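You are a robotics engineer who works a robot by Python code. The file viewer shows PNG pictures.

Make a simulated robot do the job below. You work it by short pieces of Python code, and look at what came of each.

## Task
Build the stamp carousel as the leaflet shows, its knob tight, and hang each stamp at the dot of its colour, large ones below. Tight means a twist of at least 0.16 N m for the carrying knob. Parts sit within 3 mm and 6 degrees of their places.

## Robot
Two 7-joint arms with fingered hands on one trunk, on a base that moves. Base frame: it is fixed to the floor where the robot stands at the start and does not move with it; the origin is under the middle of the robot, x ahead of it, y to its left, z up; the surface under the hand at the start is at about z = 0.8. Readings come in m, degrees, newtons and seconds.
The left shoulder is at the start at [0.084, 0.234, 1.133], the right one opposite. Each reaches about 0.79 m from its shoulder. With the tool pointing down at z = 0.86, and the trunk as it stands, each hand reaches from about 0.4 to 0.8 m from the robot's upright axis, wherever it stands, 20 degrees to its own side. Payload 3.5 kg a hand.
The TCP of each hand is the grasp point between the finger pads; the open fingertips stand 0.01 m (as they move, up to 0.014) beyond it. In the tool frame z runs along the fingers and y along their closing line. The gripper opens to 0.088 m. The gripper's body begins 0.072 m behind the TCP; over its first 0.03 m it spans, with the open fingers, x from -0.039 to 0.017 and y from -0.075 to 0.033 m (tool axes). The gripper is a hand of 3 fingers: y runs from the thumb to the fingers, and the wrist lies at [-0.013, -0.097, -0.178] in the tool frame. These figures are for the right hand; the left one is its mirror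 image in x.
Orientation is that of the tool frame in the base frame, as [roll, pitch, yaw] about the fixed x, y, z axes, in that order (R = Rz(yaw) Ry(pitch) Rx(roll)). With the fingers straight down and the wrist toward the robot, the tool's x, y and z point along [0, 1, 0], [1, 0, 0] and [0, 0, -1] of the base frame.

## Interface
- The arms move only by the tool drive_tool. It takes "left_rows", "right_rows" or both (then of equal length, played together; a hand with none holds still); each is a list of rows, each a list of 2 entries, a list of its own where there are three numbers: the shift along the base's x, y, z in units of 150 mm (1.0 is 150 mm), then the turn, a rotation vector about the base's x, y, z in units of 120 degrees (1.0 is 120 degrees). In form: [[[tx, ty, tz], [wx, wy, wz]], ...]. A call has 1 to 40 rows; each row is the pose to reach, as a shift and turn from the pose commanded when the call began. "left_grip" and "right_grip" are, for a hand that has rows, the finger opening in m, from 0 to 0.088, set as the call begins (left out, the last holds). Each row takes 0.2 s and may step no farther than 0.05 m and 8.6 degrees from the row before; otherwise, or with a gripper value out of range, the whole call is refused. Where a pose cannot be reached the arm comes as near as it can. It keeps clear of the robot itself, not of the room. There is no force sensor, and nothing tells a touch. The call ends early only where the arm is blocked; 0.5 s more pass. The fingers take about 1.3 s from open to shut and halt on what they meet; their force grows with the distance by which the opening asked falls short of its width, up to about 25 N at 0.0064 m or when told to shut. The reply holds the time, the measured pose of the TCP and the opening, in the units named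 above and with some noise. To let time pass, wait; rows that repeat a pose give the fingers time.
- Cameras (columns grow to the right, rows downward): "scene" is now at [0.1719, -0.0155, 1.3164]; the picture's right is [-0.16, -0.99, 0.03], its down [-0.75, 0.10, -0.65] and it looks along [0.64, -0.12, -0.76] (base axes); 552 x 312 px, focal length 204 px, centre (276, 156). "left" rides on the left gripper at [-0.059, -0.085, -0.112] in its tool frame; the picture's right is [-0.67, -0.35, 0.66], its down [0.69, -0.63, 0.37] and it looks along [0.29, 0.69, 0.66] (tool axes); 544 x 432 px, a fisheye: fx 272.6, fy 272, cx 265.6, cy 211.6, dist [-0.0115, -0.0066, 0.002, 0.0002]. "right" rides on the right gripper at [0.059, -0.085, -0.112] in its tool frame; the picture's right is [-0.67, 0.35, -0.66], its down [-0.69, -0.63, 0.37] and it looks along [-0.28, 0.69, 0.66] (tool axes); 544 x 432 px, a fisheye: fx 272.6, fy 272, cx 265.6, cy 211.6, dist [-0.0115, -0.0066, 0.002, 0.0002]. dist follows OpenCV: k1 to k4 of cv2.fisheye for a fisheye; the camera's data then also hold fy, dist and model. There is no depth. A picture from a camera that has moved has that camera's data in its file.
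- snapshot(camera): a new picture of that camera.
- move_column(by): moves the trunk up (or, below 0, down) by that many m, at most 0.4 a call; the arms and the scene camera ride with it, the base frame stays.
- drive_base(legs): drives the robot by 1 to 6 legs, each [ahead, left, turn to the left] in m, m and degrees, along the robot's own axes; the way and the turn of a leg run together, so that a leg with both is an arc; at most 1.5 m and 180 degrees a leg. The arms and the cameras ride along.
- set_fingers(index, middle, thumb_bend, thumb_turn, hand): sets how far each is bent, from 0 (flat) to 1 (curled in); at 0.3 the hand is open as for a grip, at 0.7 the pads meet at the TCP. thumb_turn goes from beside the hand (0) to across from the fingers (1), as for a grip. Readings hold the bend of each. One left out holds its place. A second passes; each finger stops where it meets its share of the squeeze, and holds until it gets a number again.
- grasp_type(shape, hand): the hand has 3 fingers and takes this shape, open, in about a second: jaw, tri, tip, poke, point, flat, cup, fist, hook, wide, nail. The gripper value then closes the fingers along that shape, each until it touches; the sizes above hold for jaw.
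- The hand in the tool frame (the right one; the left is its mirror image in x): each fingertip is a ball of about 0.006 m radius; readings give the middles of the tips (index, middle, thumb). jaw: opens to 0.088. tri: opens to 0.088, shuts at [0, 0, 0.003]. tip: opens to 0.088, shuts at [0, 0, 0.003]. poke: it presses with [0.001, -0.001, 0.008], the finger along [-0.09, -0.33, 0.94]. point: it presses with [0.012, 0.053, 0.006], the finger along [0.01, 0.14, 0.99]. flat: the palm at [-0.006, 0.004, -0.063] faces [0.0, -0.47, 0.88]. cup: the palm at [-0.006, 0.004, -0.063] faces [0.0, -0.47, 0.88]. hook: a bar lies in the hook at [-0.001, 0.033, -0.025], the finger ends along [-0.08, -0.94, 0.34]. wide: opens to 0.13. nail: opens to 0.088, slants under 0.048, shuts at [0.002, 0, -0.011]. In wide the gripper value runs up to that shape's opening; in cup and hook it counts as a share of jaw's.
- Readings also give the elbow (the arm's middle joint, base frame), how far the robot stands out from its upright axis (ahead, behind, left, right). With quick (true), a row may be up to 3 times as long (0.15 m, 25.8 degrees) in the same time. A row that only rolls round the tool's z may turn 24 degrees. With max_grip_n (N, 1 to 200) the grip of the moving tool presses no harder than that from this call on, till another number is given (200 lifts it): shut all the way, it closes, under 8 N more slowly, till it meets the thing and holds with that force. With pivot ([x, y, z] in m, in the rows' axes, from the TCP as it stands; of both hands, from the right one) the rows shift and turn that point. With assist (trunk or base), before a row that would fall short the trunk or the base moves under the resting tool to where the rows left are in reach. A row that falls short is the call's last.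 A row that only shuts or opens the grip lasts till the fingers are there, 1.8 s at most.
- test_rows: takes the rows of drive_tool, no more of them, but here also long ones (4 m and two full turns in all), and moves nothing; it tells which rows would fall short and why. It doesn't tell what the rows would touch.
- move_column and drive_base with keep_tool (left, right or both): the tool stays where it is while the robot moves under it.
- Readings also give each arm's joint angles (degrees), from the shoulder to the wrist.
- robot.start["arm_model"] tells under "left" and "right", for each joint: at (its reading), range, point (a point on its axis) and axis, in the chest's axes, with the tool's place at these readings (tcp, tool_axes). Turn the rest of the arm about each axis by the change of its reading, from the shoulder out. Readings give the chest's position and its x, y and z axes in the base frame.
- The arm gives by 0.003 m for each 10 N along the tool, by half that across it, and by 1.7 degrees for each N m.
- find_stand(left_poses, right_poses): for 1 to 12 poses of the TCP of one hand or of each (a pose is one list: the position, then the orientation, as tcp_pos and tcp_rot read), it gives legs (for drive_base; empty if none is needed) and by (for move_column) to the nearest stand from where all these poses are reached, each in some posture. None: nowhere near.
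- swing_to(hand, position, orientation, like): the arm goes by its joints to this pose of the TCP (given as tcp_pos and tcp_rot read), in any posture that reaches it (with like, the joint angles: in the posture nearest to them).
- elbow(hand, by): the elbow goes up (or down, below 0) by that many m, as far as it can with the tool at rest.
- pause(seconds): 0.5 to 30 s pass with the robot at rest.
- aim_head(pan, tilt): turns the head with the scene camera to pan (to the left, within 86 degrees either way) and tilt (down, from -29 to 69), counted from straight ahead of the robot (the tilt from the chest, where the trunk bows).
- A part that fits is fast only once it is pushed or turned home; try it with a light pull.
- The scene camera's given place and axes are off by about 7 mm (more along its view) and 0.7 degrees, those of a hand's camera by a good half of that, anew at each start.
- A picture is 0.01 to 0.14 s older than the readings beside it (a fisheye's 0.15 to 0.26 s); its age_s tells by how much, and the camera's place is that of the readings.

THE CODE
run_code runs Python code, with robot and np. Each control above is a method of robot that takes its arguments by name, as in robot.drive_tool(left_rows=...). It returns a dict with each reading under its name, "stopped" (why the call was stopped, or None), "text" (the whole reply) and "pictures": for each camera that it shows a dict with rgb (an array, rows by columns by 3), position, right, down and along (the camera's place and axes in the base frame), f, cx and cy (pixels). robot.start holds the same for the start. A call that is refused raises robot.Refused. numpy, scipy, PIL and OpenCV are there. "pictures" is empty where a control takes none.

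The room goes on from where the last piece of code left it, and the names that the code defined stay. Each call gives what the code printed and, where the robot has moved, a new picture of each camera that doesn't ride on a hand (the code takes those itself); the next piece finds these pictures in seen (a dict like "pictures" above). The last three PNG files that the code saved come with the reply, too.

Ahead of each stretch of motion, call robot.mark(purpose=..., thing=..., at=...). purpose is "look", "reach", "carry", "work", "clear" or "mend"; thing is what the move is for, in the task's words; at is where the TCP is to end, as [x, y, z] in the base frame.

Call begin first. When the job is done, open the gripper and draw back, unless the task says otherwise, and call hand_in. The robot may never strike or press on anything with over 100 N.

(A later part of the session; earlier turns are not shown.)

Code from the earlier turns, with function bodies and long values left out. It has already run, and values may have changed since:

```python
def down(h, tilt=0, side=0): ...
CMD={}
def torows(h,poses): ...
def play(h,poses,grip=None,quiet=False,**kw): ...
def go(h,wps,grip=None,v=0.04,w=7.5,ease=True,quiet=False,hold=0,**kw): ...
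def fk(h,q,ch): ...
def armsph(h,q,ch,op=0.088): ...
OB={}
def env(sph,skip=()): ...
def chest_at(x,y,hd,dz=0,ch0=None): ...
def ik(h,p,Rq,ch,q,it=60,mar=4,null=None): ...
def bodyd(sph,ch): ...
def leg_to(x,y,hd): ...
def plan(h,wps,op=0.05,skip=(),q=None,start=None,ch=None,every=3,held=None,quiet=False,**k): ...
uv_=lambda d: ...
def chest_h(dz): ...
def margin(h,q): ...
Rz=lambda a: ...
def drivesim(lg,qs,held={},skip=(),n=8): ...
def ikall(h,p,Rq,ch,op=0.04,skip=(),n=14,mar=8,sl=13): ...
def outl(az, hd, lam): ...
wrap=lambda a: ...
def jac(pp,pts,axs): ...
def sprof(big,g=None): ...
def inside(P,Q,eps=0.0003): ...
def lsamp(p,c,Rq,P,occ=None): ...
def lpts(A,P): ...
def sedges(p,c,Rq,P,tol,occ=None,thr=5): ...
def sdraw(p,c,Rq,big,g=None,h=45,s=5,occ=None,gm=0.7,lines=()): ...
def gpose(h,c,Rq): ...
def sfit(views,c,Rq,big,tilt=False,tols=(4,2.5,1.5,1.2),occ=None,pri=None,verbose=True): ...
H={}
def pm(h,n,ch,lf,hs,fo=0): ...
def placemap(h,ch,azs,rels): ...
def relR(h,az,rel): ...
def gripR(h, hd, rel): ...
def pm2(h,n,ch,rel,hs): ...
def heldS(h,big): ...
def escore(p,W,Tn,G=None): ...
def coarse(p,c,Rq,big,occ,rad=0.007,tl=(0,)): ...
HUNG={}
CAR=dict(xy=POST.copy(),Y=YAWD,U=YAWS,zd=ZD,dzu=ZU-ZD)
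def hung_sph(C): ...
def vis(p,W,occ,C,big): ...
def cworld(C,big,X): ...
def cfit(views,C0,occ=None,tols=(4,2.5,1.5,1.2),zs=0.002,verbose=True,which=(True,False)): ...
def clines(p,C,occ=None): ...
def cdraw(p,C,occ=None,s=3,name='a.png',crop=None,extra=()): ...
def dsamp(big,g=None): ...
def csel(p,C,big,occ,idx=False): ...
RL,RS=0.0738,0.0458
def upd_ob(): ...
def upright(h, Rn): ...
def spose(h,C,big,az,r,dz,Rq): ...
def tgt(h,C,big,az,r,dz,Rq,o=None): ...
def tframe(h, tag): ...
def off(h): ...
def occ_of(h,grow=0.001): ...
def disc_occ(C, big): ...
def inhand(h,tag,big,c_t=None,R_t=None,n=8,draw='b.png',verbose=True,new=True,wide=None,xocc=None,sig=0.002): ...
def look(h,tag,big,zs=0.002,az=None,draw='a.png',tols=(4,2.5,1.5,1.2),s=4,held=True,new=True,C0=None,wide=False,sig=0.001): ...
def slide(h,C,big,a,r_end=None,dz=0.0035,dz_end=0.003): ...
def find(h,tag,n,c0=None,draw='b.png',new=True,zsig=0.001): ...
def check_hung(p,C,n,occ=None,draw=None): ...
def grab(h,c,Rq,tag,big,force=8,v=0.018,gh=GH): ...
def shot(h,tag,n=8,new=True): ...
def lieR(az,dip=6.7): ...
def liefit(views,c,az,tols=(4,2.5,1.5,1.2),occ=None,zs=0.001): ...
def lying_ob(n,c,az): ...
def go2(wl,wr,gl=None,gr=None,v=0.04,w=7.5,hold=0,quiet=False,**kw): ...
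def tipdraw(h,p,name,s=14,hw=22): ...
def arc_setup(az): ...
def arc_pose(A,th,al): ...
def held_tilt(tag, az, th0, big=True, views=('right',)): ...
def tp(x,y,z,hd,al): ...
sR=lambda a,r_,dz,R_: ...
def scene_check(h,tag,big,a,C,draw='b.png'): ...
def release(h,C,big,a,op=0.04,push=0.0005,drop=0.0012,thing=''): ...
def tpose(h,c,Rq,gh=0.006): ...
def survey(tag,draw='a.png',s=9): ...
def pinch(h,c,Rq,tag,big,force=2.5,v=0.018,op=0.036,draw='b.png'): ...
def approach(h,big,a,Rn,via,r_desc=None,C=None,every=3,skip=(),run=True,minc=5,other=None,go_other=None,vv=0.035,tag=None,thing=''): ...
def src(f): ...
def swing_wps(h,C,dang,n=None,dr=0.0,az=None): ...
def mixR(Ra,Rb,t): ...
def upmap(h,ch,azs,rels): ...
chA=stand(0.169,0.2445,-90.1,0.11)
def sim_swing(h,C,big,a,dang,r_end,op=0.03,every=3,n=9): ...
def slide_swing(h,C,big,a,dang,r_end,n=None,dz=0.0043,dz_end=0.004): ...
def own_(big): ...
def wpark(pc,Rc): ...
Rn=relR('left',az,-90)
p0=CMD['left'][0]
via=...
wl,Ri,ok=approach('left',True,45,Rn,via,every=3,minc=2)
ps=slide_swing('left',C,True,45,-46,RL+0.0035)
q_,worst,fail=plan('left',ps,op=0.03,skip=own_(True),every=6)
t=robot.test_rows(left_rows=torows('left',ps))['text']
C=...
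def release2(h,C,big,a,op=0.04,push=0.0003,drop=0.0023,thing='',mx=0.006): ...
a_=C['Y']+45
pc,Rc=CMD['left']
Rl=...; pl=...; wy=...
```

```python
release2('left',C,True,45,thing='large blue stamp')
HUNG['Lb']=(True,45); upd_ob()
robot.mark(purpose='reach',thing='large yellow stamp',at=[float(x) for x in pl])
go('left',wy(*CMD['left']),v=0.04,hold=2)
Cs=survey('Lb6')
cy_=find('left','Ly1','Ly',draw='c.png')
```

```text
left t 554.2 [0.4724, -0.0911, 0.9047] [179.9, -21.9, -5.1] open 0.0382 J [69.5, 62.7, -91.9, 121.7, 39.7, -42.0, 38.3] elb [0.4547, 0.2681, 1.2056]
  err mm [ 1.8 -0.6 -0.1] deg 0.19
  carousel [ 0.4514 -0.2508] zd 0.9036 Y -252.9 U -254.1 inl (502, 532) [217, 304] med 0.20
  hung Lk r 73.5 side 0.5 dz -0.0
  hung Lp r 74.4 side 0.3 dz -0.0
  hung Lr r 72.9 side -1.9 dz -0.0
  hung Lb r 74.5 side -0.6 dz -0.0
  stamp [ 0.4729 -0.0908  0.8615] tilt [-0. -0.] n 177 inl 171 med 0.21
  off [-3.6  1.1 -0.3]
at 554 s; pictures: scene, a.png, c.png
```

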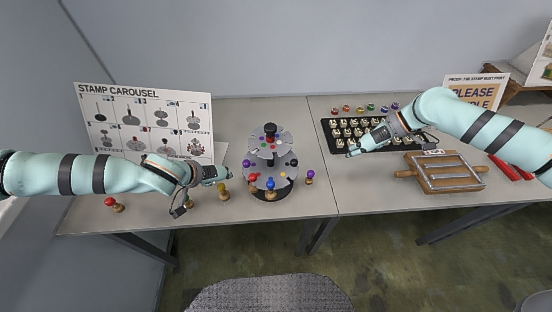

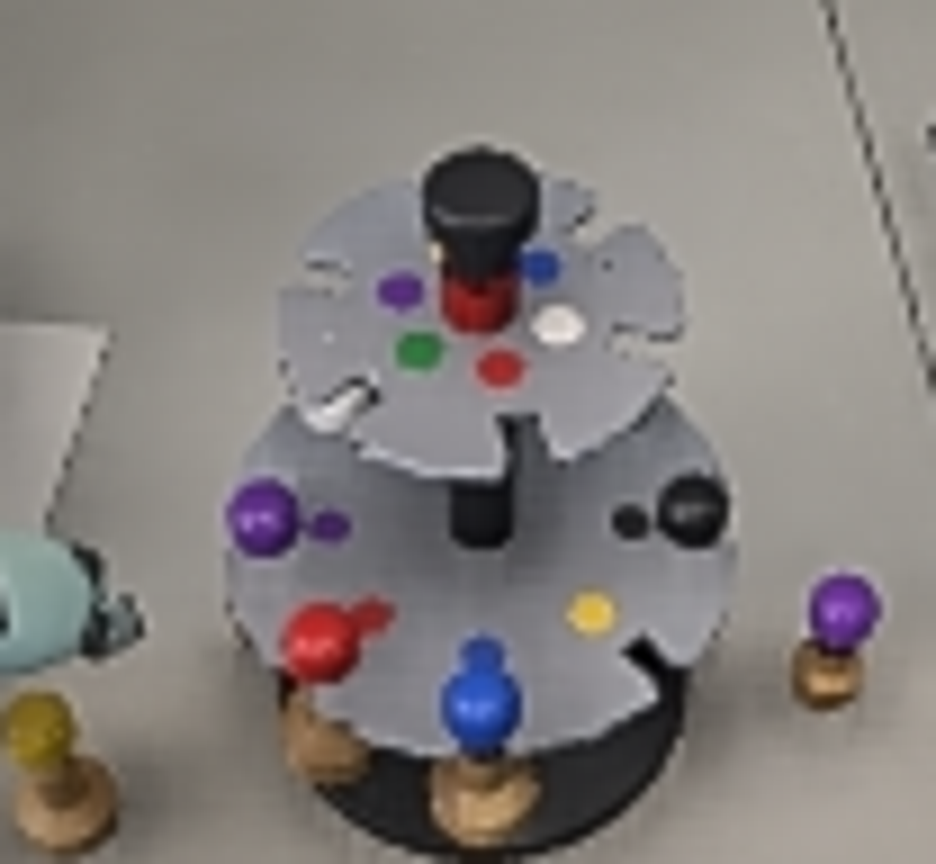

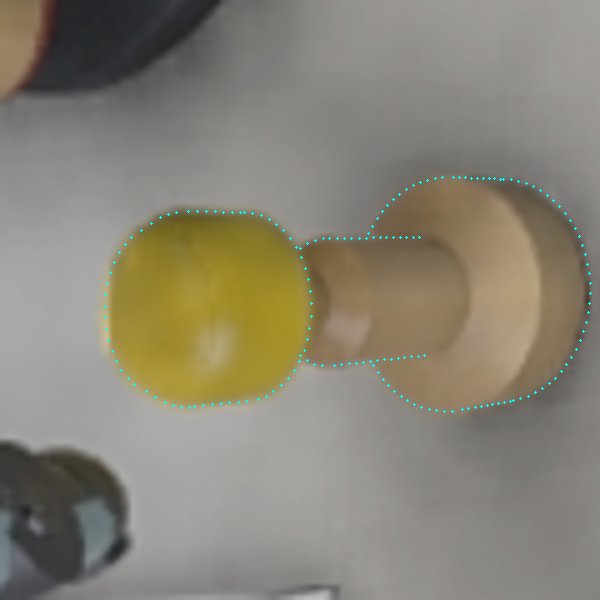

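```python
CAR.update(Y=Cs['Y'],U=Cs['U']); upd_ob()
robot.mark(purpose='reach',thing='large yellow stamp',at=[float(cy_[0]),float(cy_[1]),0.869])
pinch('left',cy_+[0,0,0.001],Rl,'Ly2',True)
OB.pop('Ly')
az=CAR['Y']+90
Rn=relR('left',az,-90); Ri=upright('left',Rn)
p0=CMD['left'][0]
via=[(p0+[0,0,0.02],Rl,0.012),(np.array([0.44,-0.095,0.935]),Rl,0.04),(np.array([0.347,-0.165,0.98]),mixR(Rl,Ri,0.45),0.05),(np.array([0.322,-0.262,0.972]),mixR(Rl,Ri,0.9),0.03)]
wl,Ri,ok=approach('left',True,90,Rn,via,every=2,minc=2)
print(ok)
```

```text
held: tilt [-0.2 -0.9] grip centre in tool [ 0.7 -0.1  2. ] tips (r,z) [[17.2, 5.2], [11.2, 49.5], [16.9, 5.3]] 0.0219
  tips from the grip centre (tool axes) [[-1.3, 17.2, 0.6], [-0.8, -16.9, 0.1]]
0 [ 0.468 -0.091  0.881]  [ 66  60 -91 119  36 -42  39] elbz 1.18 [(4, 'table', 32), (35, 'D', 6)] arm (88, 'hLr', 13) body 143
2 [ 0.444 -0.094  0.929]  [ 71  62 -90 128  42 -50  43] elbz 1.21 [(46, 'hLr', 3), (49, 'D', 0)] arm (92, 'd_on', 13) body 118
4 [ 0.392 -0.131  0.958]  [ 73  52 -86 134  48 -73  62] elbz 1.19 [(26, 'D', 32), (31, 'hLr', 32)] arm (82, 'd_on', 13) body 80
6 [ 0.345 -0.172  0.979]  [ 77  38 -84 133  58 -93  80] elbz 1.19 [(26, 'D', 32), (29, 'hLb', 32)] arm (92, 'd_on', 13) body 50
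8 [ 0.331 -0.227  0.975]  [  80   25  -84  122   62 -100   88] elbz 1.18 [(15, 'D', 32), (23, 'hLb', 32)] arm (81, 'd_on', 13) body 59
10 [ 0.329 -0.274  0.957]  [  80   16  -84  109   61 -100   89] elbz 1.16 [(14, 'D', 32), (48, 'hLb', 32)] arm (71, 'd_on', 13) body 77
12 [ 0.342 -0.285  0.921]  [ 77  14 -87 102  55 -95  87] elbz 1.14 [(15, 'D', 34), (37, 'base', 32)] arm (53, 'd_on', 13) body 95
13 [ 0.353 -0.281  0.916]  [ 77  15 -87 102  54 -92  85] elbz 1.14 [(3, 'D', 34), (26, 'base', 32)] arm (41, 'd_on', 13) body 104
worst (3, 'D', 34) in slot (10, 'hLk', 1) [ 77.  19. -87. 102.  53. -88.  82.] False every row is in reach
True
at 556 s; pictures: scene, b.png
```

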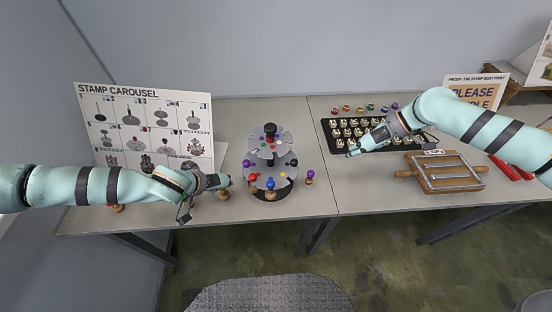

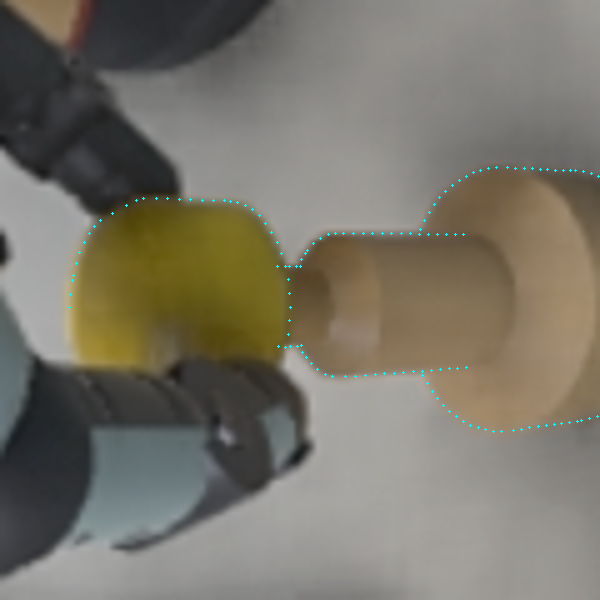

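```python
robot.mark(purpose='carry',thing='large yellow stamp',at=[float(x) for x in wl[-1][0]])
go('left',wl,v=0.028,hold=2)
C=look('left','Ly3',True,az=90,wide=True)
print(C)
```

```text
left t 559.7 [0.3546, -0.2829, 0.9149] [179.3, -21.6, 17.4] open 0.02 J [76.5, 15.6, -87.0, 102.5, 54.0, -92.4, 85.3] elb [0.4269, 0.0361, 1.1452]
  err mm [ 2.  -1.5 -0.9] deg 0.35
  carousel [ 0.452  -0.2501] zd 0.9037 Y -252.9 U -254.1 inl (89, 101) [90] med 0.21
  held: tilt [0.6 1.5] grip centre in tool [ 1.2 -0.3  2.1] tips (r,z) [[16.1, 4.6], [11.6, 51.7], [16.9, 4.6]] 0.02
  neck: r 98.7 side 2.0 mm, head over disc 2.9 mm off [-4.1  0.2  1.6]
{'xy': array([ 0.452 , -0.2501]), 'Y': np.float64(-252.88973154700102), 'U': np.float64(-254.08205109828774), 'zd': np.float64(0.9036900845091831), 'dzu': np.float64(0.11172085035348768), 'q': (89, 101), 'neck': array([0.0987, 0.002 , 0.0029])}
at 560 s; pictures: scene, a.png
```

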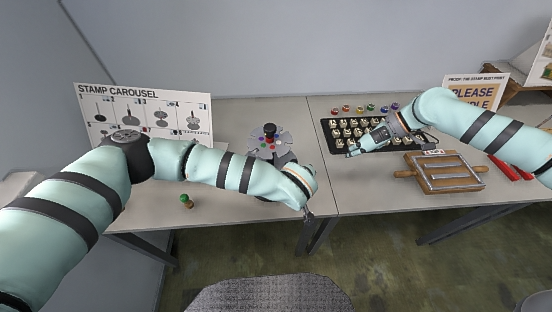

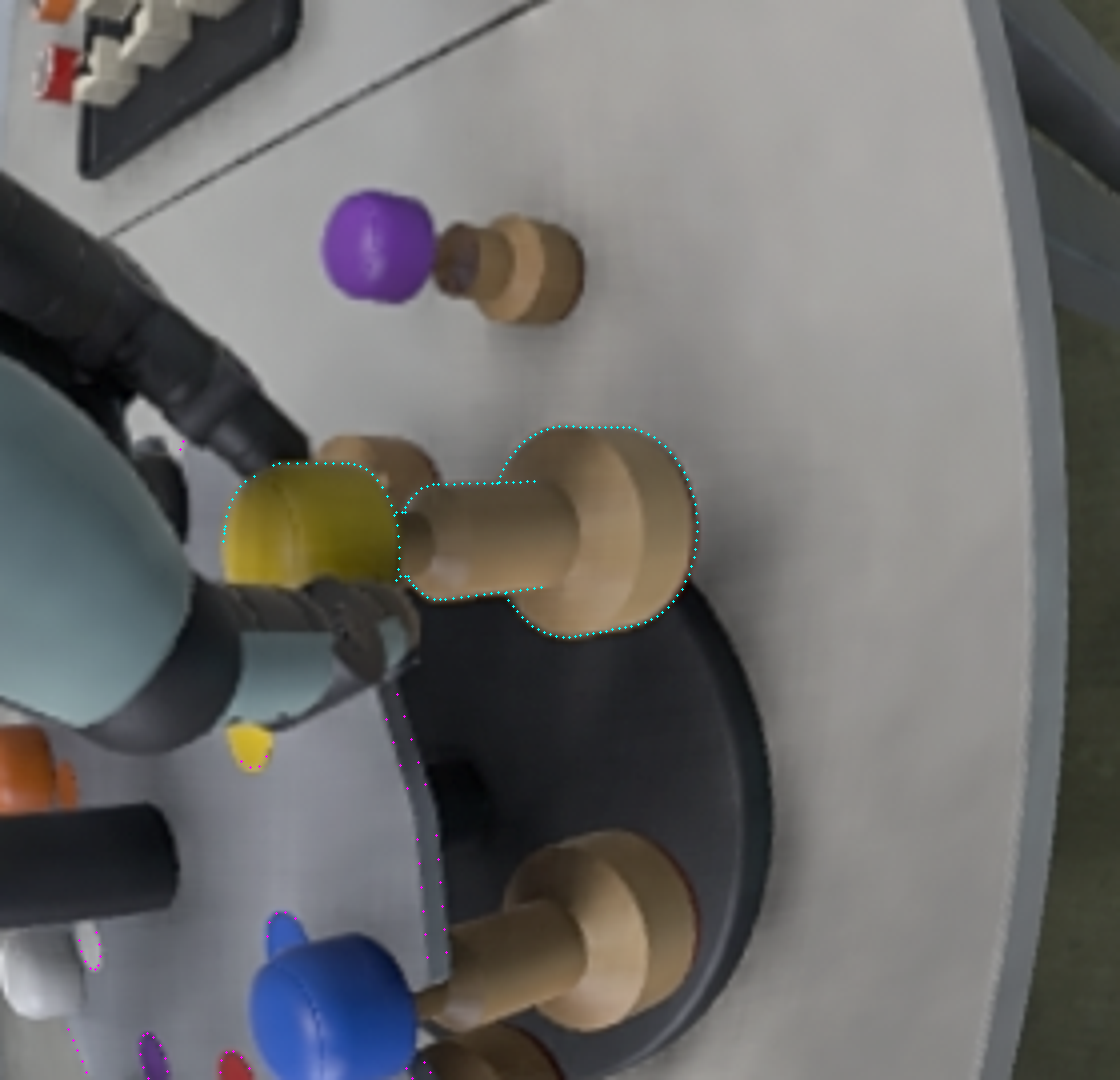

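```python
robot.mark(purpose='carry',thing='large yellow stamp',at=[0.378,-0.273,0.916])
slide('left',C,True,90,r_end=RL+0.0005,dz=0.0043,dz_end=0.004)
C=look('left','Ly4',True,az=90,C0=C,wide=True)
print(C)
```

```text
carousel [ 0.4478 -0.2508] zd 0.9074 Y -255.4 U -254.1 inl (67, 92) [81] med 0.35
  held: tilt [1.3 1.7] grip centre in tool [1.2 0.5 2.8] tips (r,z) [[15.3, 5.3], [12.7, 52.2], [17.8, 5.1]] 0.02
  neck: r 71.3 side 5.1 mm, head over disc 1.3 mm off [-2.8  1.3  0. ]
{'xy': array([ 0.4478, -0.2508]), 'Y': np.float64(-255.35743408182614), 'U': np.float64(-254.08205109828774), 'zd': np.float64(0.9073545185589258), 'dzu': np.float64(0.11172085035348768), 'q': (67, 92), 'neck': array([0.0713, 0.0051, 0.0013])}
at 561 s; pictures: scene, a.png
```

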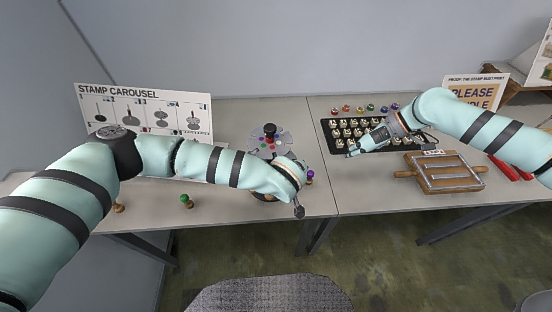

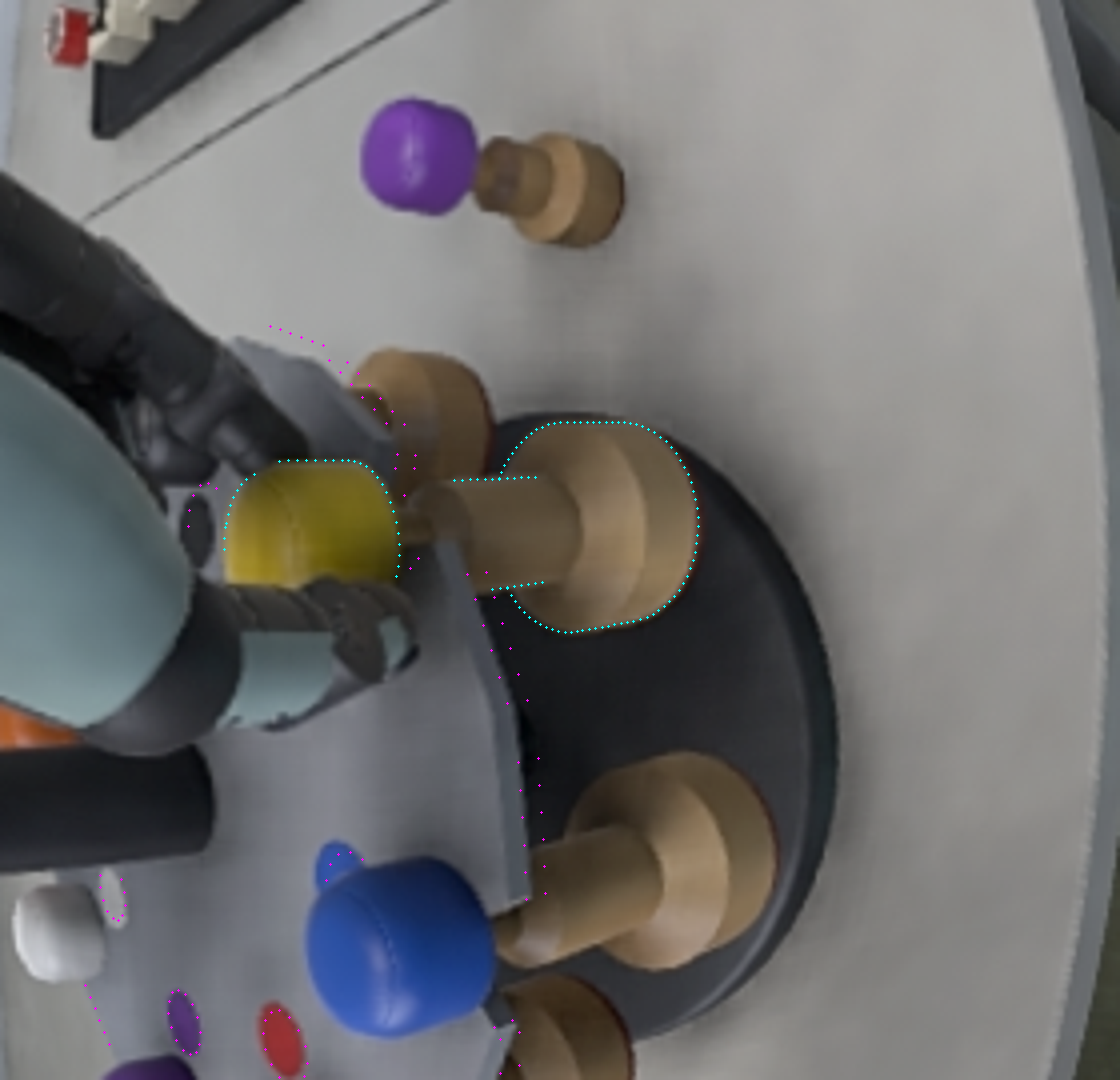

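```python
def relook(h,tag,big,a,starts,**k):
    best=None
    import io,contextlib
    for C0 in starts:
        Hs=H[h]
        with contextlib.redirect_stdout(io.StringIO()):
            C_=look(h,tag,big,az=a,C0=C0,new=False,draw=None,**k)
        H[h]=Hs
        print(np.round(C_['xy'],4),round(C_['zd'],4),round(C_['Y'],1),round(C_['U'],1),C_['q'],np.round(C_['neck']*1000,1))
        if best is None or C_['q'][0]>best['q'][0]: best=C_
    return look(h,tag,big,az=a,C0={k_:best[k_] for k_ in ('xy','Y','U','zd','dzu')},new=False,tols=(2,1.5,1.2),**k)
def starts_(base,dY=(-1.5,0,1.5),dxy=((0,0),(0.002,0),(0.002,-0.002),(0,0.002))):
    return [dict(base,xy=np.array(base['xy'])+d,Y=base['Y']+y,U=base['U']+y) for y in dY for d in dxy]
CAR['xy']=np.array([0.451,-0.2508])
C=relook('left','Ly4',True,90,starts_({k:CAR[k] for k in ('xy','Y','U','zd','dzu')}))
```

```text
[ 0.4482 -0.2508] 0.9072 -255.3 -255.6 (67, 94) [71.5  5.2  1.2]
[ 0.4531 -0.2513] 0.9059 -253.2 -255.6 (115, 128) [76.2  0.7  2.6]
[ 0.4531 -0.2513] 0.9059 -253.2 -255.6 (115, 128) [76.2  0.7  2.6]
[ 0.4531 -0.2513] 0.9059 -253.2 -255.6 (111, 127) [76.2  0.6  2.6]
[ 0.4473 -0.251 ] 0.9077 -255.1 -254.1 (68, 93) [70.6  4.9  0.8]
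[ 0.4531 -0.2513] 0.9059 -253.2 -254.1 (115, 128) [76.2  0.7  2.6]
[ 0.4531 -0.2513] 0.9059 -253.2 -254.1 (114, 128) [76.2  0.7  2.6]
[ 0.4472 -0.251 ] 0.9077 -255.1 -254.1 (70, 92) [70.5  4.9  0.8]
[ 0.4528 -0.2514] 0.9022 -250.5 -252.6 (57, 78) [75.9 -2.8  6.2]
[ 0.4531 -0.2513] 0.9059 -253.2 -252.6 (113, 129) [76.2  0.7  2.6]
[ 0.4531 -0.2513] 0.9059 -253.2 -252.6 (114, 128) [76.2  0.7  2.6]
[ 0.4466 -0.248 ] 0.9084 -250.8 -252.6 (49, 83) [71.1  2.7  0. ]
  carousel [ 0.453  -0.2513] zd 0.9059 Y -253.2 U -255.6 inl (116, 128) [117] med 0.25
  held: tilt [1.4 1.6] grip centre in tool [1.3 0.7 3.1] tips (r,z) [[15.1, 5.5], [13.0, 52.3], [18.0, 5.3]] 0.02
  neck: r 76.1 side 0.7 mm, head over disc 2.6 mm off [-2.8  1.3  0. ]
at 561 s; pictures: a.png
```

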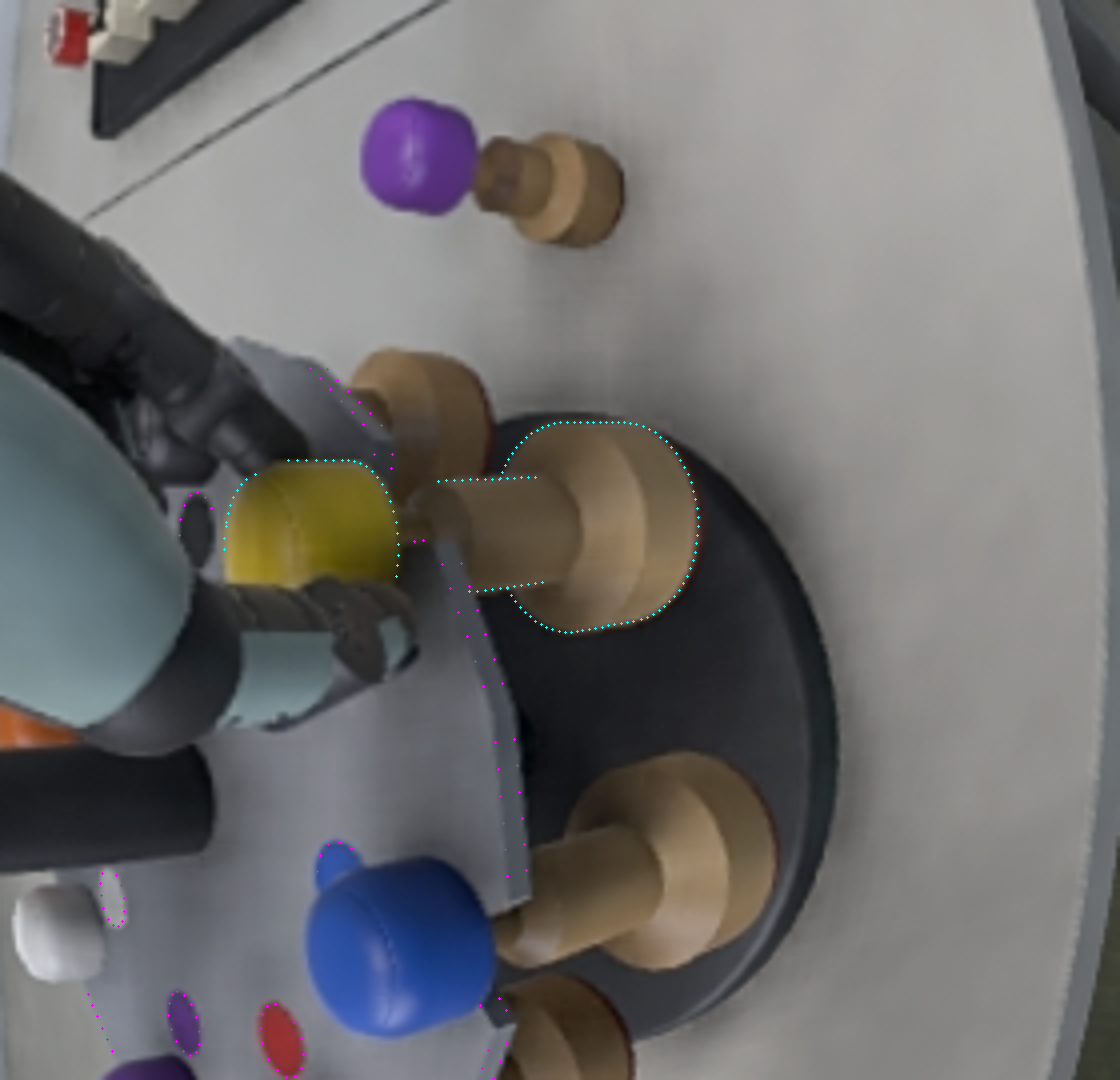

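```python
src(env); src(drivesim); src(leg_to); src(down); src(armsph); src(bodyd); src(chest_at); src(chest_h)
print({k:(np.round(v[0],3).tolist(),)+tuple(v[1:]) for k,v in OB.items() if k[0] not in 'hf'})
```

```text
env : sph None None None 3 [] P np c_ P nN @ P nT @ P None None 2 [] [] Q dict box_d Q (0.38, -2, 0.76) (1.1, 0.6, 0.8) CALL 0.998 Q None None 0 [] - 0.612 Q None None 1 [] - box_d Q (-1, 0.555, 0.94) (0.49, 0.7, 0.99) CALL leaf_d P CALL box_d Q (0.6, -0.8, 0.8) (0.95, -0.27, 0.845) CALL ('table', 'back', 'wall', 'sill', 'leaf', 'tray') CALL D OB items|self CALL to L2 n, o cyl_d P o INTRINSIC_LIST_TO_TUPLE CALL D, n [] to L1 D items|self CALL k v to L7 k, v k, skip to L6 to L4 k, v sph None None 3 [] - to L4 v k RET v k
drivesim : cs ST 'r' [] 'robot x, y, heading' [] x0, y0 h0 chest_of ST 'r' [] CALL c0, M0 np linspace|self 0 1 n 1 + CALL to L9 t np radians|self lg 2 [] CALL t * th np sinc|self th 2 / np pi / CALL k Rz h0 np degrees|self th 2 / CALL + CALL apply|self lg 0 [] t * k * lg 1 [] t * k * 0 CALL d Rz np degrees|self th CALL CALL Rr np array|self x0, y0 0 CALL d + Rr apply|self c0, x0 y0 0 - CALL + Rr as_matrix|self CALL M0 @ ch out qs items|self CALL to L4 h q armsph h q ch 0.03 CALL sp fk h q ch CALL p Rm _ h held to L3 np vstack|self sp np c_ p held h [] None None None 3 [] Rm T @ + held h [] None None 3 [] [] CALL sp env sp skip CALL e out append|self sorted <code object <genexpr> at 0x7fe4eea3c1a0, file "code58", line 13> e items|self CALL CALL CALL None 2 CALL to L2 np array|self x0, y0 0 CALL d + b np array|self ((1, 1), (1, -1), (-1, -1), (-1, 1)) sx sy to L7 sx sy NT b Rz h0 np degrees|self th CALL + CALL apply|self sx 0.235 * sy 0.21 * 0 CALL + CALL None 2 to L6 sy sx CALL cs min cs <code object <genexpr> at 0x7fe4ee9f4ae0, file "code58",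 line 15> closure 0.43 -0.215 0.43 -0.295 0.43 0.57 CALL CALL 0.028 - leg print '%.2f' t % np round|self NT b CALL None 2 2 CALL out 'leg %.2f wall %.2f' leg 0.612 cs None None 1 [] max|self CALL - % CALL to L1 None sy sx
leg_to : ST 'r' [] 'robot x, y, heading' [] x0, y0 h0 np radians|self h0 CALL a np array|self np cos|self a CALL np sin|self a CALL np sin|self a CALL np cos|self a CALL CALL x, x0 - y, y0 - @ d np radians|self hd, h0 - CALL th abs th CALL 0.0001 bool(>) to L1 th 2 / np sin|self th 2 / CALL / k, k np array|self np cos|self th 2 / CALL np sin|self th 2 / CALL np sin|self th 2 / CALL np cos|self th 2 / CALL CALL * d @ d float d 0 [] CALL float d 1 [] CALL float np degrees|self th CALL CALL RET
down : Rot from_euler|self 'z' h True ('degrees',) CALL Rot from_euler|self 'x' side True ('degrees',) CALL * Rot from_euler|self 'y' tilt True ('degrees',) CALL * RE (180, 0, 90) CALL * RET
armsph : fk h, q ch CALL p, Rm pts, axs handsph h, op CALL s np c_ p, s None None None 3 [] Rm T @ + s None None 3 [] [] out pts 1 [] pts 3 [] 0.06 0.058 6 pts 3 [] pts 5 [] 0.055 0.047 7 to L2 a, b r0, r1 n np linspace|self 0 1 n CALL None None None [] t, out append|self np c_ a, b a - t * + r0, r1 r0 - t * + [] CALL to L1 np vstack|self out CALL RET
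bodyd : sph None None None 3 [] ch 0 [] - ch 1 [] @ Q np r_ np arange|self 19 CALL np arange|self 25 len sph CALL CALL [] keep min box_d Q (-0.1, -0.15, -0.5) (0.16, 0.15, 0.06) CALL sph None None 3 [] - keep [] min|self CALL np linalg norm|self Q (0.05, 0, 0.22) - 1 ('axis',) CALL 0.11 - sph None None 3 [] - keep [] min|self CALL CALL RET
chest_at : ch0 to L1 CH0 ch0 Rot from_euler|self 'z' hd True ('degrees',) CALL as_matrix|self CALL Rz, Rz ch0 0 [] @ x, y dz + Rz, ch0 1 [] @ RET
chest_h : dz 0.14 / f CH0 0 [] CHU 0 [] CH0 0 [] - f * + c Rot from_rotvec|self Rot from_matrix|self CHU 1 [] CH0 1 [] T @ CALL as_rotvec|self CALL f * CALL as_matrix|self CALL CH0 1 [] @ M, c M RET
{'sg': ([0.498, 0.019], 0.014, 0.8, 0.867), 'sr': ([0.591, 0.213], 0.014, 0.8, 0.867), 'sp': ([0.384, -0.366], 0.014, 0.8, 0.867), 'sy': ([0.991, -0.091], 0.014, 0.8, 0.867), 'sw': ([0.97, 0.134], 0.014, 0.8, 0.867), 'sb': ([1.089, 0.121], 0.014, 0.8, 0.867), 'base': ([0.45, -0.251], 0.08, 0.8, 0.818), 'slS': ([0.45, -0.251], 0.013, 0.8, 0.9), 'D': ([0.45, -0.251], 0.09, 0.9, 0.904), 'slL': ([0.45, -0.251], 0.013, 0.9, 1.04), 'd_on': ([0.45, -0.251], 0.062, np.float64(1.0117208503534878), np.float64(1.0157208503534878)), 'knob': ([0.45, -0.251], 0.0157, 1.035, 1.067)}
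at 561 s; pictures: none, as the robot has not moved
```

```python
def pickmap(n,ch,hs,lfs,op=0.04):
    for lf in lfs:
        for hd in hs:
            Rq=down(hd,0,lf) if False else outl(hd+(90 if lf>0 else -90),hd,abs(lf))
            X=tpose('left',[*OB[n][0],0.849],Rq)[0]
            res=ikall('left',X,Rq,ch,op,(n,),n=8,sl=0,mar=5)
            if not res or res[0][0]<0.002: continue
            good=[r_ for r_ in res if r_[0]>0.003]
            ez=[fk('left',r_[1],ch)[2][3][2] for r_ in good] or [0]
            print(n,'lf',lf,'hd',hd,int(res[0][0]*1000),res[0][2],np.round(res[0][1]).astype(int).tolist(),'%d/%d'%(len(good),len(res)),np.round([min(ez),max(ez)],2))
print((outl(-15-90,-15,22)*gripR('left',-15,-90).inv()).magnitude())
for n in ('sy','sw','sb'): pickmap(n,chA,range(-60,140,20),(-22,0.01,14))
```

```text
0.0
sy lf -22 hd -60 22 back [-7, 99, -48, 84, 24, -24, 94] 26/49 [1.21 1.28]
sy lf -22 hd -40 18 back [49, 98, -110, 84, 43, -36, 108] 26/48 [1.2  1.28]
sy lf -22 hd -20 13 back [52, 94, -109, 79, 68, -50, 109] 16/19 [1.18 1.27]
sy lf -22 hd 0 8 back [54, 88, -108, 68, 90, -63, 112] 15/19 [1.16 1.25]
sy lf -22 hd 20 7 back [67, 76, -138, 52, 126, -64, 110] 14/19 [1.14 1.22]
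sy lf 0.01 hd -60 14 back [-28, 87, -14, 69, 131, -16, -20] 6/28 [1.2  1.23]
sy lf 0.01 hd -40 13 back [-29, 88, -13, 76, 65, -21, 66] 7/28 [1.21 1.25]
sy lf 0.01 hd -20 14 back [-22, 91, -20, 80, 57, -38, 102] 28/48 [1.2  1.28]
sy lf 0.01 hd 0 15 back [51, 98, -110, 81, 66, -38, 133] 18/19 [1.18 1.28]
sy lf 0.01 hd 20 19 back [53, 94, -109, 75, 85, -53, 140] 17/19 [1.17 1.27]
sy lf 0.01 hd 40 20 back [53, 89, -107, 66, 104, -66, 147] 16/19 [1.15 1.25]
sy lf 14 hd -40 10 leaf [-29, 88, -17, 69, 147, -10, -12] 3/27 [1.21 1.22]
sy lf 14 hd -20 15 back [-12, 99, -46, 79, 16, -12, 150] 17/44 [1.22 1.26]
sy lf 14 hd 0 19 back [-15, 96, -36, 83, 47, -35, 143] 14/15 [1.22 1.27]
sy lf 14 hd 20 26 back [50, 98, -110, 84, 61, -42, 165] 14/16 [1.2  1.27]
sy lf 14 hd 40 30 leaf [9, 91, -50, 78, 78, -72, 167] 5/15 [1.17 1.22]
sw lf -22 hd 20 8 leaf [60, 104, -140, 89, 83, -45, 131] 14/17 [1.28 1.29]
sw lf -22 hd 40 29 leaf [57, 99, -139, 78, 114, -52, 124] 17/17 [1.24 1.27]
sw lf -22 hd 60 37 wall [42, 96, -123, 65, 139, -66, 124] 17/17 [1.2  1.25]
sw lf -22 hd 80 29 back [27, 91, -107, 49, 159, -85, 132] 12/15 [1.18 1.22]
sw lf 0.01 hd 60 12 leaf [59, 105, -140, 87, 101, -43, 158] 17/17 [1.28 1.29]
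sw lf 0.01 hd 80 32 leaf [57, 101, -138, 77, 130, -52, 155] 15/15 [1.26 1.28]
sw lf 0.01 hd 100 38 wall [51, 96, -138, 66, 157, -64, 157] 7/12 [1.25 1.26]
sw lf 0.01 hd 120 11 leaf [-23, 83, -17, 51, 136, -108, -166] 2/10 [1.18 1.19]
sw lf 14 hd 100 19 leaf [-10, 101, -57, 79, 120, -70, -167] 11/32 [1.24 1.26]
sw lf 14 hd 120 39 leaf [25, 98, -99, 66, 146, -76, -167] 18/30 [1.2  1.25]
sb lf -22 hd -20 14 back [-7, 98, -73, 65, 48, -15, 107] 18/44 [1.23 1.25]
sb lf -22 hd 0 8 back [42, 92, -136, 58, 105, -17, 84] 16/16 [1.2  1.24]
sb lf -22 hd 20 8 back [31, 88, -119, 44, 131, -42, 81] 16/18 [1.17 1.2 ]
at 561 s; pictures: none, as the robot has not moved
```

```python
HS=np.array([[0.0,0,0,0]])
def heldS0(Rq,big=False):
    zs=((-0.046,0.014),(-0.028,0.01),(0.001,0.013))
    return np.array([[*Rq.inv().apply([0,0,z]),r_] for z,r_ in zs])+[0,0,0.002,0]
ZU=CAR['zd']+CAR['dzu']
def slotp(az,r,dz=0.004): return np.array([*CAR['xy'],ZU+dz+0.008])+r*uv_(az)
def simA(n,hd,rel,q0,az,dh=0,verbose=False,every=4,lift=0.95):
    Rq=gripR('left',hd,rel); X=tpose('left',[*OB[n][0],0.849],Rq)[0]
    q,ok_=ik('left',X,Rq,chA,np.array(q0,float))
    hE=wrap(az+180+rel+dh+140)-140
    G=lambda h_:gripR('left',h_,rel)
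    w=[(X+[0,0,0.05],Rq,0.02),(np.array([0.90,-0.05,0.96]),G(min(hd,10)),0.05),(np.array([0.80,-0.2,1.05]),G(-40),0.05),(np.array([0.66,-0.265,1.09]),G(-60 if hE>-120 else -90),0.05)]
    azw=wrap(az)
    if 30<azw<130: w+=[(slotp(az-25,0.115,0.035),G(hE+25),0.03)]
    elif azw<-60 or azw>150: w+=[(slotp(290,0.11,0.06),G((hE-60)/2),0.03)]+([(slotp(az+35,0.10,0.05),G(hE),0.03)] if (az%360)<245 else [])
    w+=[(slotp(az,0.086,0.02),G(hE),0.02),(slotp(az,0.073),G(hE)),(slotp(az,RS),G(hE))]
    q2,worst,fail=plan('left',w[:-1],op=0.02,skip=(n,'table'),q=q,start=(X,Rq),ch=chA,held=heldS0(Rq),every=every,quiet=not verbose)
    q3,w3,f3=plan('left',w[-1:],op=0.036,skip=(n,'d_on'),q=q2,start=w[-2],ch=chA,quiet=True)
    print(n,'az',az,'dh',dh,'hE',hE,worst,fail,'|',np.round(q3).astype(int),w3,f3,'margin %.0f'%margin('left',q3))
simA('sw',50,-90,[42,96,-123,65,139,-66,124],60,verbose=True)
for az in (30,45,60,75,90,105,180,195,210,225,240,255):
    for dh in (0,-15 if az>150 else (15 if az<60 else -15)): simA('sw',50,-90,[42,96,-123,65,139,-66,124],az,dh)
```

```text
0 [0.971 0.134 0.877]  [  48  102 -124   75  124  -63  125] elbz 1.28 [(35, 'leaf', 32), (44, 'wall', 7)] arm (46, 'leaf', 29) body 332
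4 [0.958 0.1   0.917]  [  56  111 -119   86  112  -73  132] elbz 1.31 [(64, 'leaf', 30), (82, 'wall', 7)] arm (64, 'leaf', 30) body 328
8 [0.937 0.045 0.933]  [  61  113 -113   95  104  -82  137] elbz 1.32 [(65, 'leaf', 30), (113, 'back', 17)] arm (65, 'leaf', 30) body 326
12 [ 0.916 -0.01   0.948]  [  65  112 -109  101   99  -89  138] elbz 1.32 [(69, 'leaf', 30), (89, 'sy', 32)] arm (69, 'leaf', 30) body 326
16 [ 0.894 -0.06   0.966]  [  69  111 -105  106   95  -94  136] elbz 1.32 [(69, 'leaf', 15), (89, 'sy', 32)] arm (69, 'leaf', 15) body 326
20 [ 0.87  -0.096  0.987]  [  72  111 -102  112   92  -98  132] elbz 1.32 [(65, 'leaf', 15), (116, 'sy', 32)] arm (65, 'leaf', 15) body 320
24 [ 0.846 -0.131  1.009]  [ 75 110 -99 116  90 -99 127] elbz 1.33 [(62, 'leaf', 17), (133, 'back', 6)] arm (62, 'leaf', 17) body 304
28 [ 0.822 -0.167  1.03 ]  [ 78 109 -96 119  87 -99 119] elbz 1.33 [(54, 'leaf', 17), (143, 'back', 7)] arm (54, 'leaf', 17) body 289
32 [ 0.797 -0.201  1.051]  [ 80 107 -93 120  85 -97 110] elbz 1.33 [(65, 'leaf', 17), (153, 'back', 7)] arm (65, 'leaf', 17) body 276
36 [ 0.764 -0.217  1.06 ]  [ 82 107 -91 125  82 -94 103] elbz 1.33 [(70, 'leaf', 17), (156, 'd_on', 17)] arm (70, 'leaf', 17) body 255
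40 [ 0.73  -0.232  1.07 ]  [ 83 107 -90 129  79 -90  95] elbz 1.33 [(67, 'leaf', 8), (148, 'knob', 17)] arm (84, 'leaf', 14) body 237
44 [ 0.697 -0.248  1.079]  [ 84 106 -88 131  77 -84  86] elbz 1.33 [(65, 'leaf', 5), (140, 'knob', 17)] arm (92, 'leaf', 14) body 221
48 [ 0.663 -0.263  1.089]  [ 85 104 -87 132  77 -78  76] elbz 1.33 [(75, 'leaf', 5), (139, 'knob', 17)] arm (106, 'leaf', 14) body 210
52 [ 0.647 -0.256  1.086]  [ 84 107 -87 135  73 -67  63] elbz 1.33 [(67, 'leaf', 5), (123, 'd_on', 32)] arm (100, 'leaf', 14) body 194
56 [ 0.633 -0.246  1.083]  [ 83 111 -87 137  72 -56  48] elbz 1.34 [(59, 'leaf', 5), (108, 'd_on', 32)] arm (94, 'leaf', 14) body 186
60 [ 0.618 -0.236  1.079]  [ 82 114 -88 138  74 -45  31] elbz 1.34 [(53, 'leaf', 5), (94, 'd_on', 32)] arm (89, 'leaf', 14) body 186
64 [ 0.604 -0.226  1.075]  [ 82 115 -89 138  82 -36   9] elbz 1.34 [(51, 'leaf', 5), (80, 'd_on', 32)] arm (85, 'leaf', 14) body 192
68 [ 0.589 -0.216  1.071]  [ 82 116 -91 138  97 -32 -17] elbz 1.34 [(52, 'leaf', 5), (68, 'd_on', 32)] arm (82, 'leaf', 14) body 202
72 [ 0.575 -0.206  1.067]  [ 83 116 -93 136 115 -32 -43] elbz 1.34 [(57, 'd_on', 32), (57, 'leaf', 5)] arm (80, 'leaf', 14) body 213
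76 [ 0.561 -0.196  1.063]  [ 84 114 -95 135 131 -36 -64] elbz 1.34 [(47, 'd_on', 32), (63, 'leaf', 8)] arm (78, 'leaf', 17) body 200
80 [ 0.546 -0.185  1.059]  [ 85 112 -96 133 142 -42 -78] elbz 1.33 [(40, 'd_on', 32), (68, 'leaf', 17)] arm (68, 'leaf', 17) body 184
84 [ 0.522 -0.181  1.052]  [ 86 107 -96 132 147 -47 -87] elbz 1.33 [(24, 'd_on', 32), (60, 'leaf', 17)] arm (60, 'leaf', 17) body 169
88 [ 0.498 -0.177  1.045]  [ 86 100 -96 130 150 -52 -93] elbz 1.32 [(15, 'd_on', 32), (52, 'leaf', 17)] arm (52, 'leaf', 17) body 155
90 [ 0.488 -0.188  1.028]  [ 84  95 -96 127 149 -50 -94] elbz 1.31 [(3, 'd_on', 34), (38, 'leaf', 17)] arm (38, 'leaf', 17) body 161
sw az 60 dh 0 hE -210 (3, 'd_on', 34) False | [ 85  90 -96 123 149 -50 -93] (22, 'knob', 1) False margin 15
sw az 30 dh 0 hE -240 (3, 'd_on', 34) False | [ 59  77 -59 105 159 -96 -93] (22, 'knob', 1) False margin 5
sw az 30 dh 15 hE -225 (3, 'd_on', 34) False | [  83   85  -92  112  160  -69 -103] (16, 'knob', 1) False margin 4
sw az 45 dh 0 hE -225 (3, 'd_on', 34) False | [  85   86  -94  115  159  -67 -103] (22, 'knob', 1) False margin 5
sw az 45 dh 15 hE -210 (3, 'd_on', 34) False | [ 84  90 -94 121 151 -52 -94] (16, 'knob', 1) False margin 13
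sw az 60 dh 0 hE -210 (3, 'd_on', 34) False | [ 85  90 -96 123 149 -50 -93] (22, 'knob', 1) False margin 15
sw az 60 dh -15 hE -225 (3, 'd_on', 34) False | [  86   86  -96  117  158  -64 -102] (24, 'knob', 2) False margin 6
sw az 75 dh 0 hE -195 (2, 'd_on', 34) True | [ -58  133   43  124  163  -27 -102] (22, 'knob', 1) False margin 1
sw az 75 dh -15 hE -210 (3, 'd_on', 34) False | [ 85  89 -95 125 146 -48 -90] (24, 'knob', 2) False margin 18
sw az 90 dh 0 hE -180 (2, 'd_on', 34) True | [-65 130  53 131 -77  17 126] (22, 'knob', 1) False margin 1
sw az 90 dh -15 hE -195 (2, 'd_on', 34) True | [ -42  146   20  133 -114  -15  171] (36, 'slL', 2) True margin 1
sw az 105 dh 0 hE -165 (-25, 'leaf', 24) True | [  17   24    1  142  101 -131    9] (12, 'leaf', 24) True margin 2
sw az 105 dh -15 hE -180 (2, 'd_on', 34) True | [-65 133  53 131 105 -16 -38] (24, 'knob', 2) False margin 1
sw az 180 dh 0 hE -90 (2, 'd_on', 34) False | [  95   50  -94  131   94 -119  137] (21, 'knob', 1) False margin 13
sw az 180 dh -15 hE -105 (2, 'd_on', 34) False | [  89   56  -89  136   80 -111  117] (24, 'knob', 2) False margin 8
sw az 195 dh 0 hE -75 (2, 'd_on', 34) False | [ 100   46  -97  123  105 -123  149] (21, 'knob', 1) False margin 21
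sw az 195 dh -15 hE -90 (2, 'd_on', 34) False | [  94   51  -92  129   92 -118  133] (23, 'knob', 2) False margin 15
sw az 210 dh 0 hE -60 (2, 'd_on', 34) False | [ 103   43 -100  114  116 -124  158] (21, 'knob', 1) False margin 14
sw az 210 dh -15 hE -75 (2, 'd_on', 34) False | [  98   47  -96  121  104 -122  146] (23, 'knob', 2) False margin 23
sw az 225 dh 0 hE -45 (2, 'd_on', 34) False | [ 105   40 -103  106  126 -125  165] (21, 'knob', 1) False margin 7
sw az 225 dh -15 hE -60 (2, 'd_on', 34) False | [ 101   44  -99  113  114 -124  156] (23, 'knob', 2) False margin 16
sw az 240 dh 0 hE -30 (2, 'd_on', 34) False | [ 107   38 -107   97  135 -125  171] (21, 'knob', 1) False margin 1
sw az 240 dh -15 hE -45 (2, 'd_on', 34) False | [ 104   42 -102  105  124 -125  163] (23, 'knob', 2) False margin 9
sw az 255 dh 0 hE -15 (2, 'd_on', 34) False | [ 112   36 -117   90  145 -117  171] (22, 'knob', 1) False margin 1
sw az 255 dh -15 hE -30 (2, 'd_on', 34) False | [ 105   40 -106   97  134 -126  170] (23, 'knob', 2) False margin 2
at 561 s; pictures: none, as the robot has not moved
```

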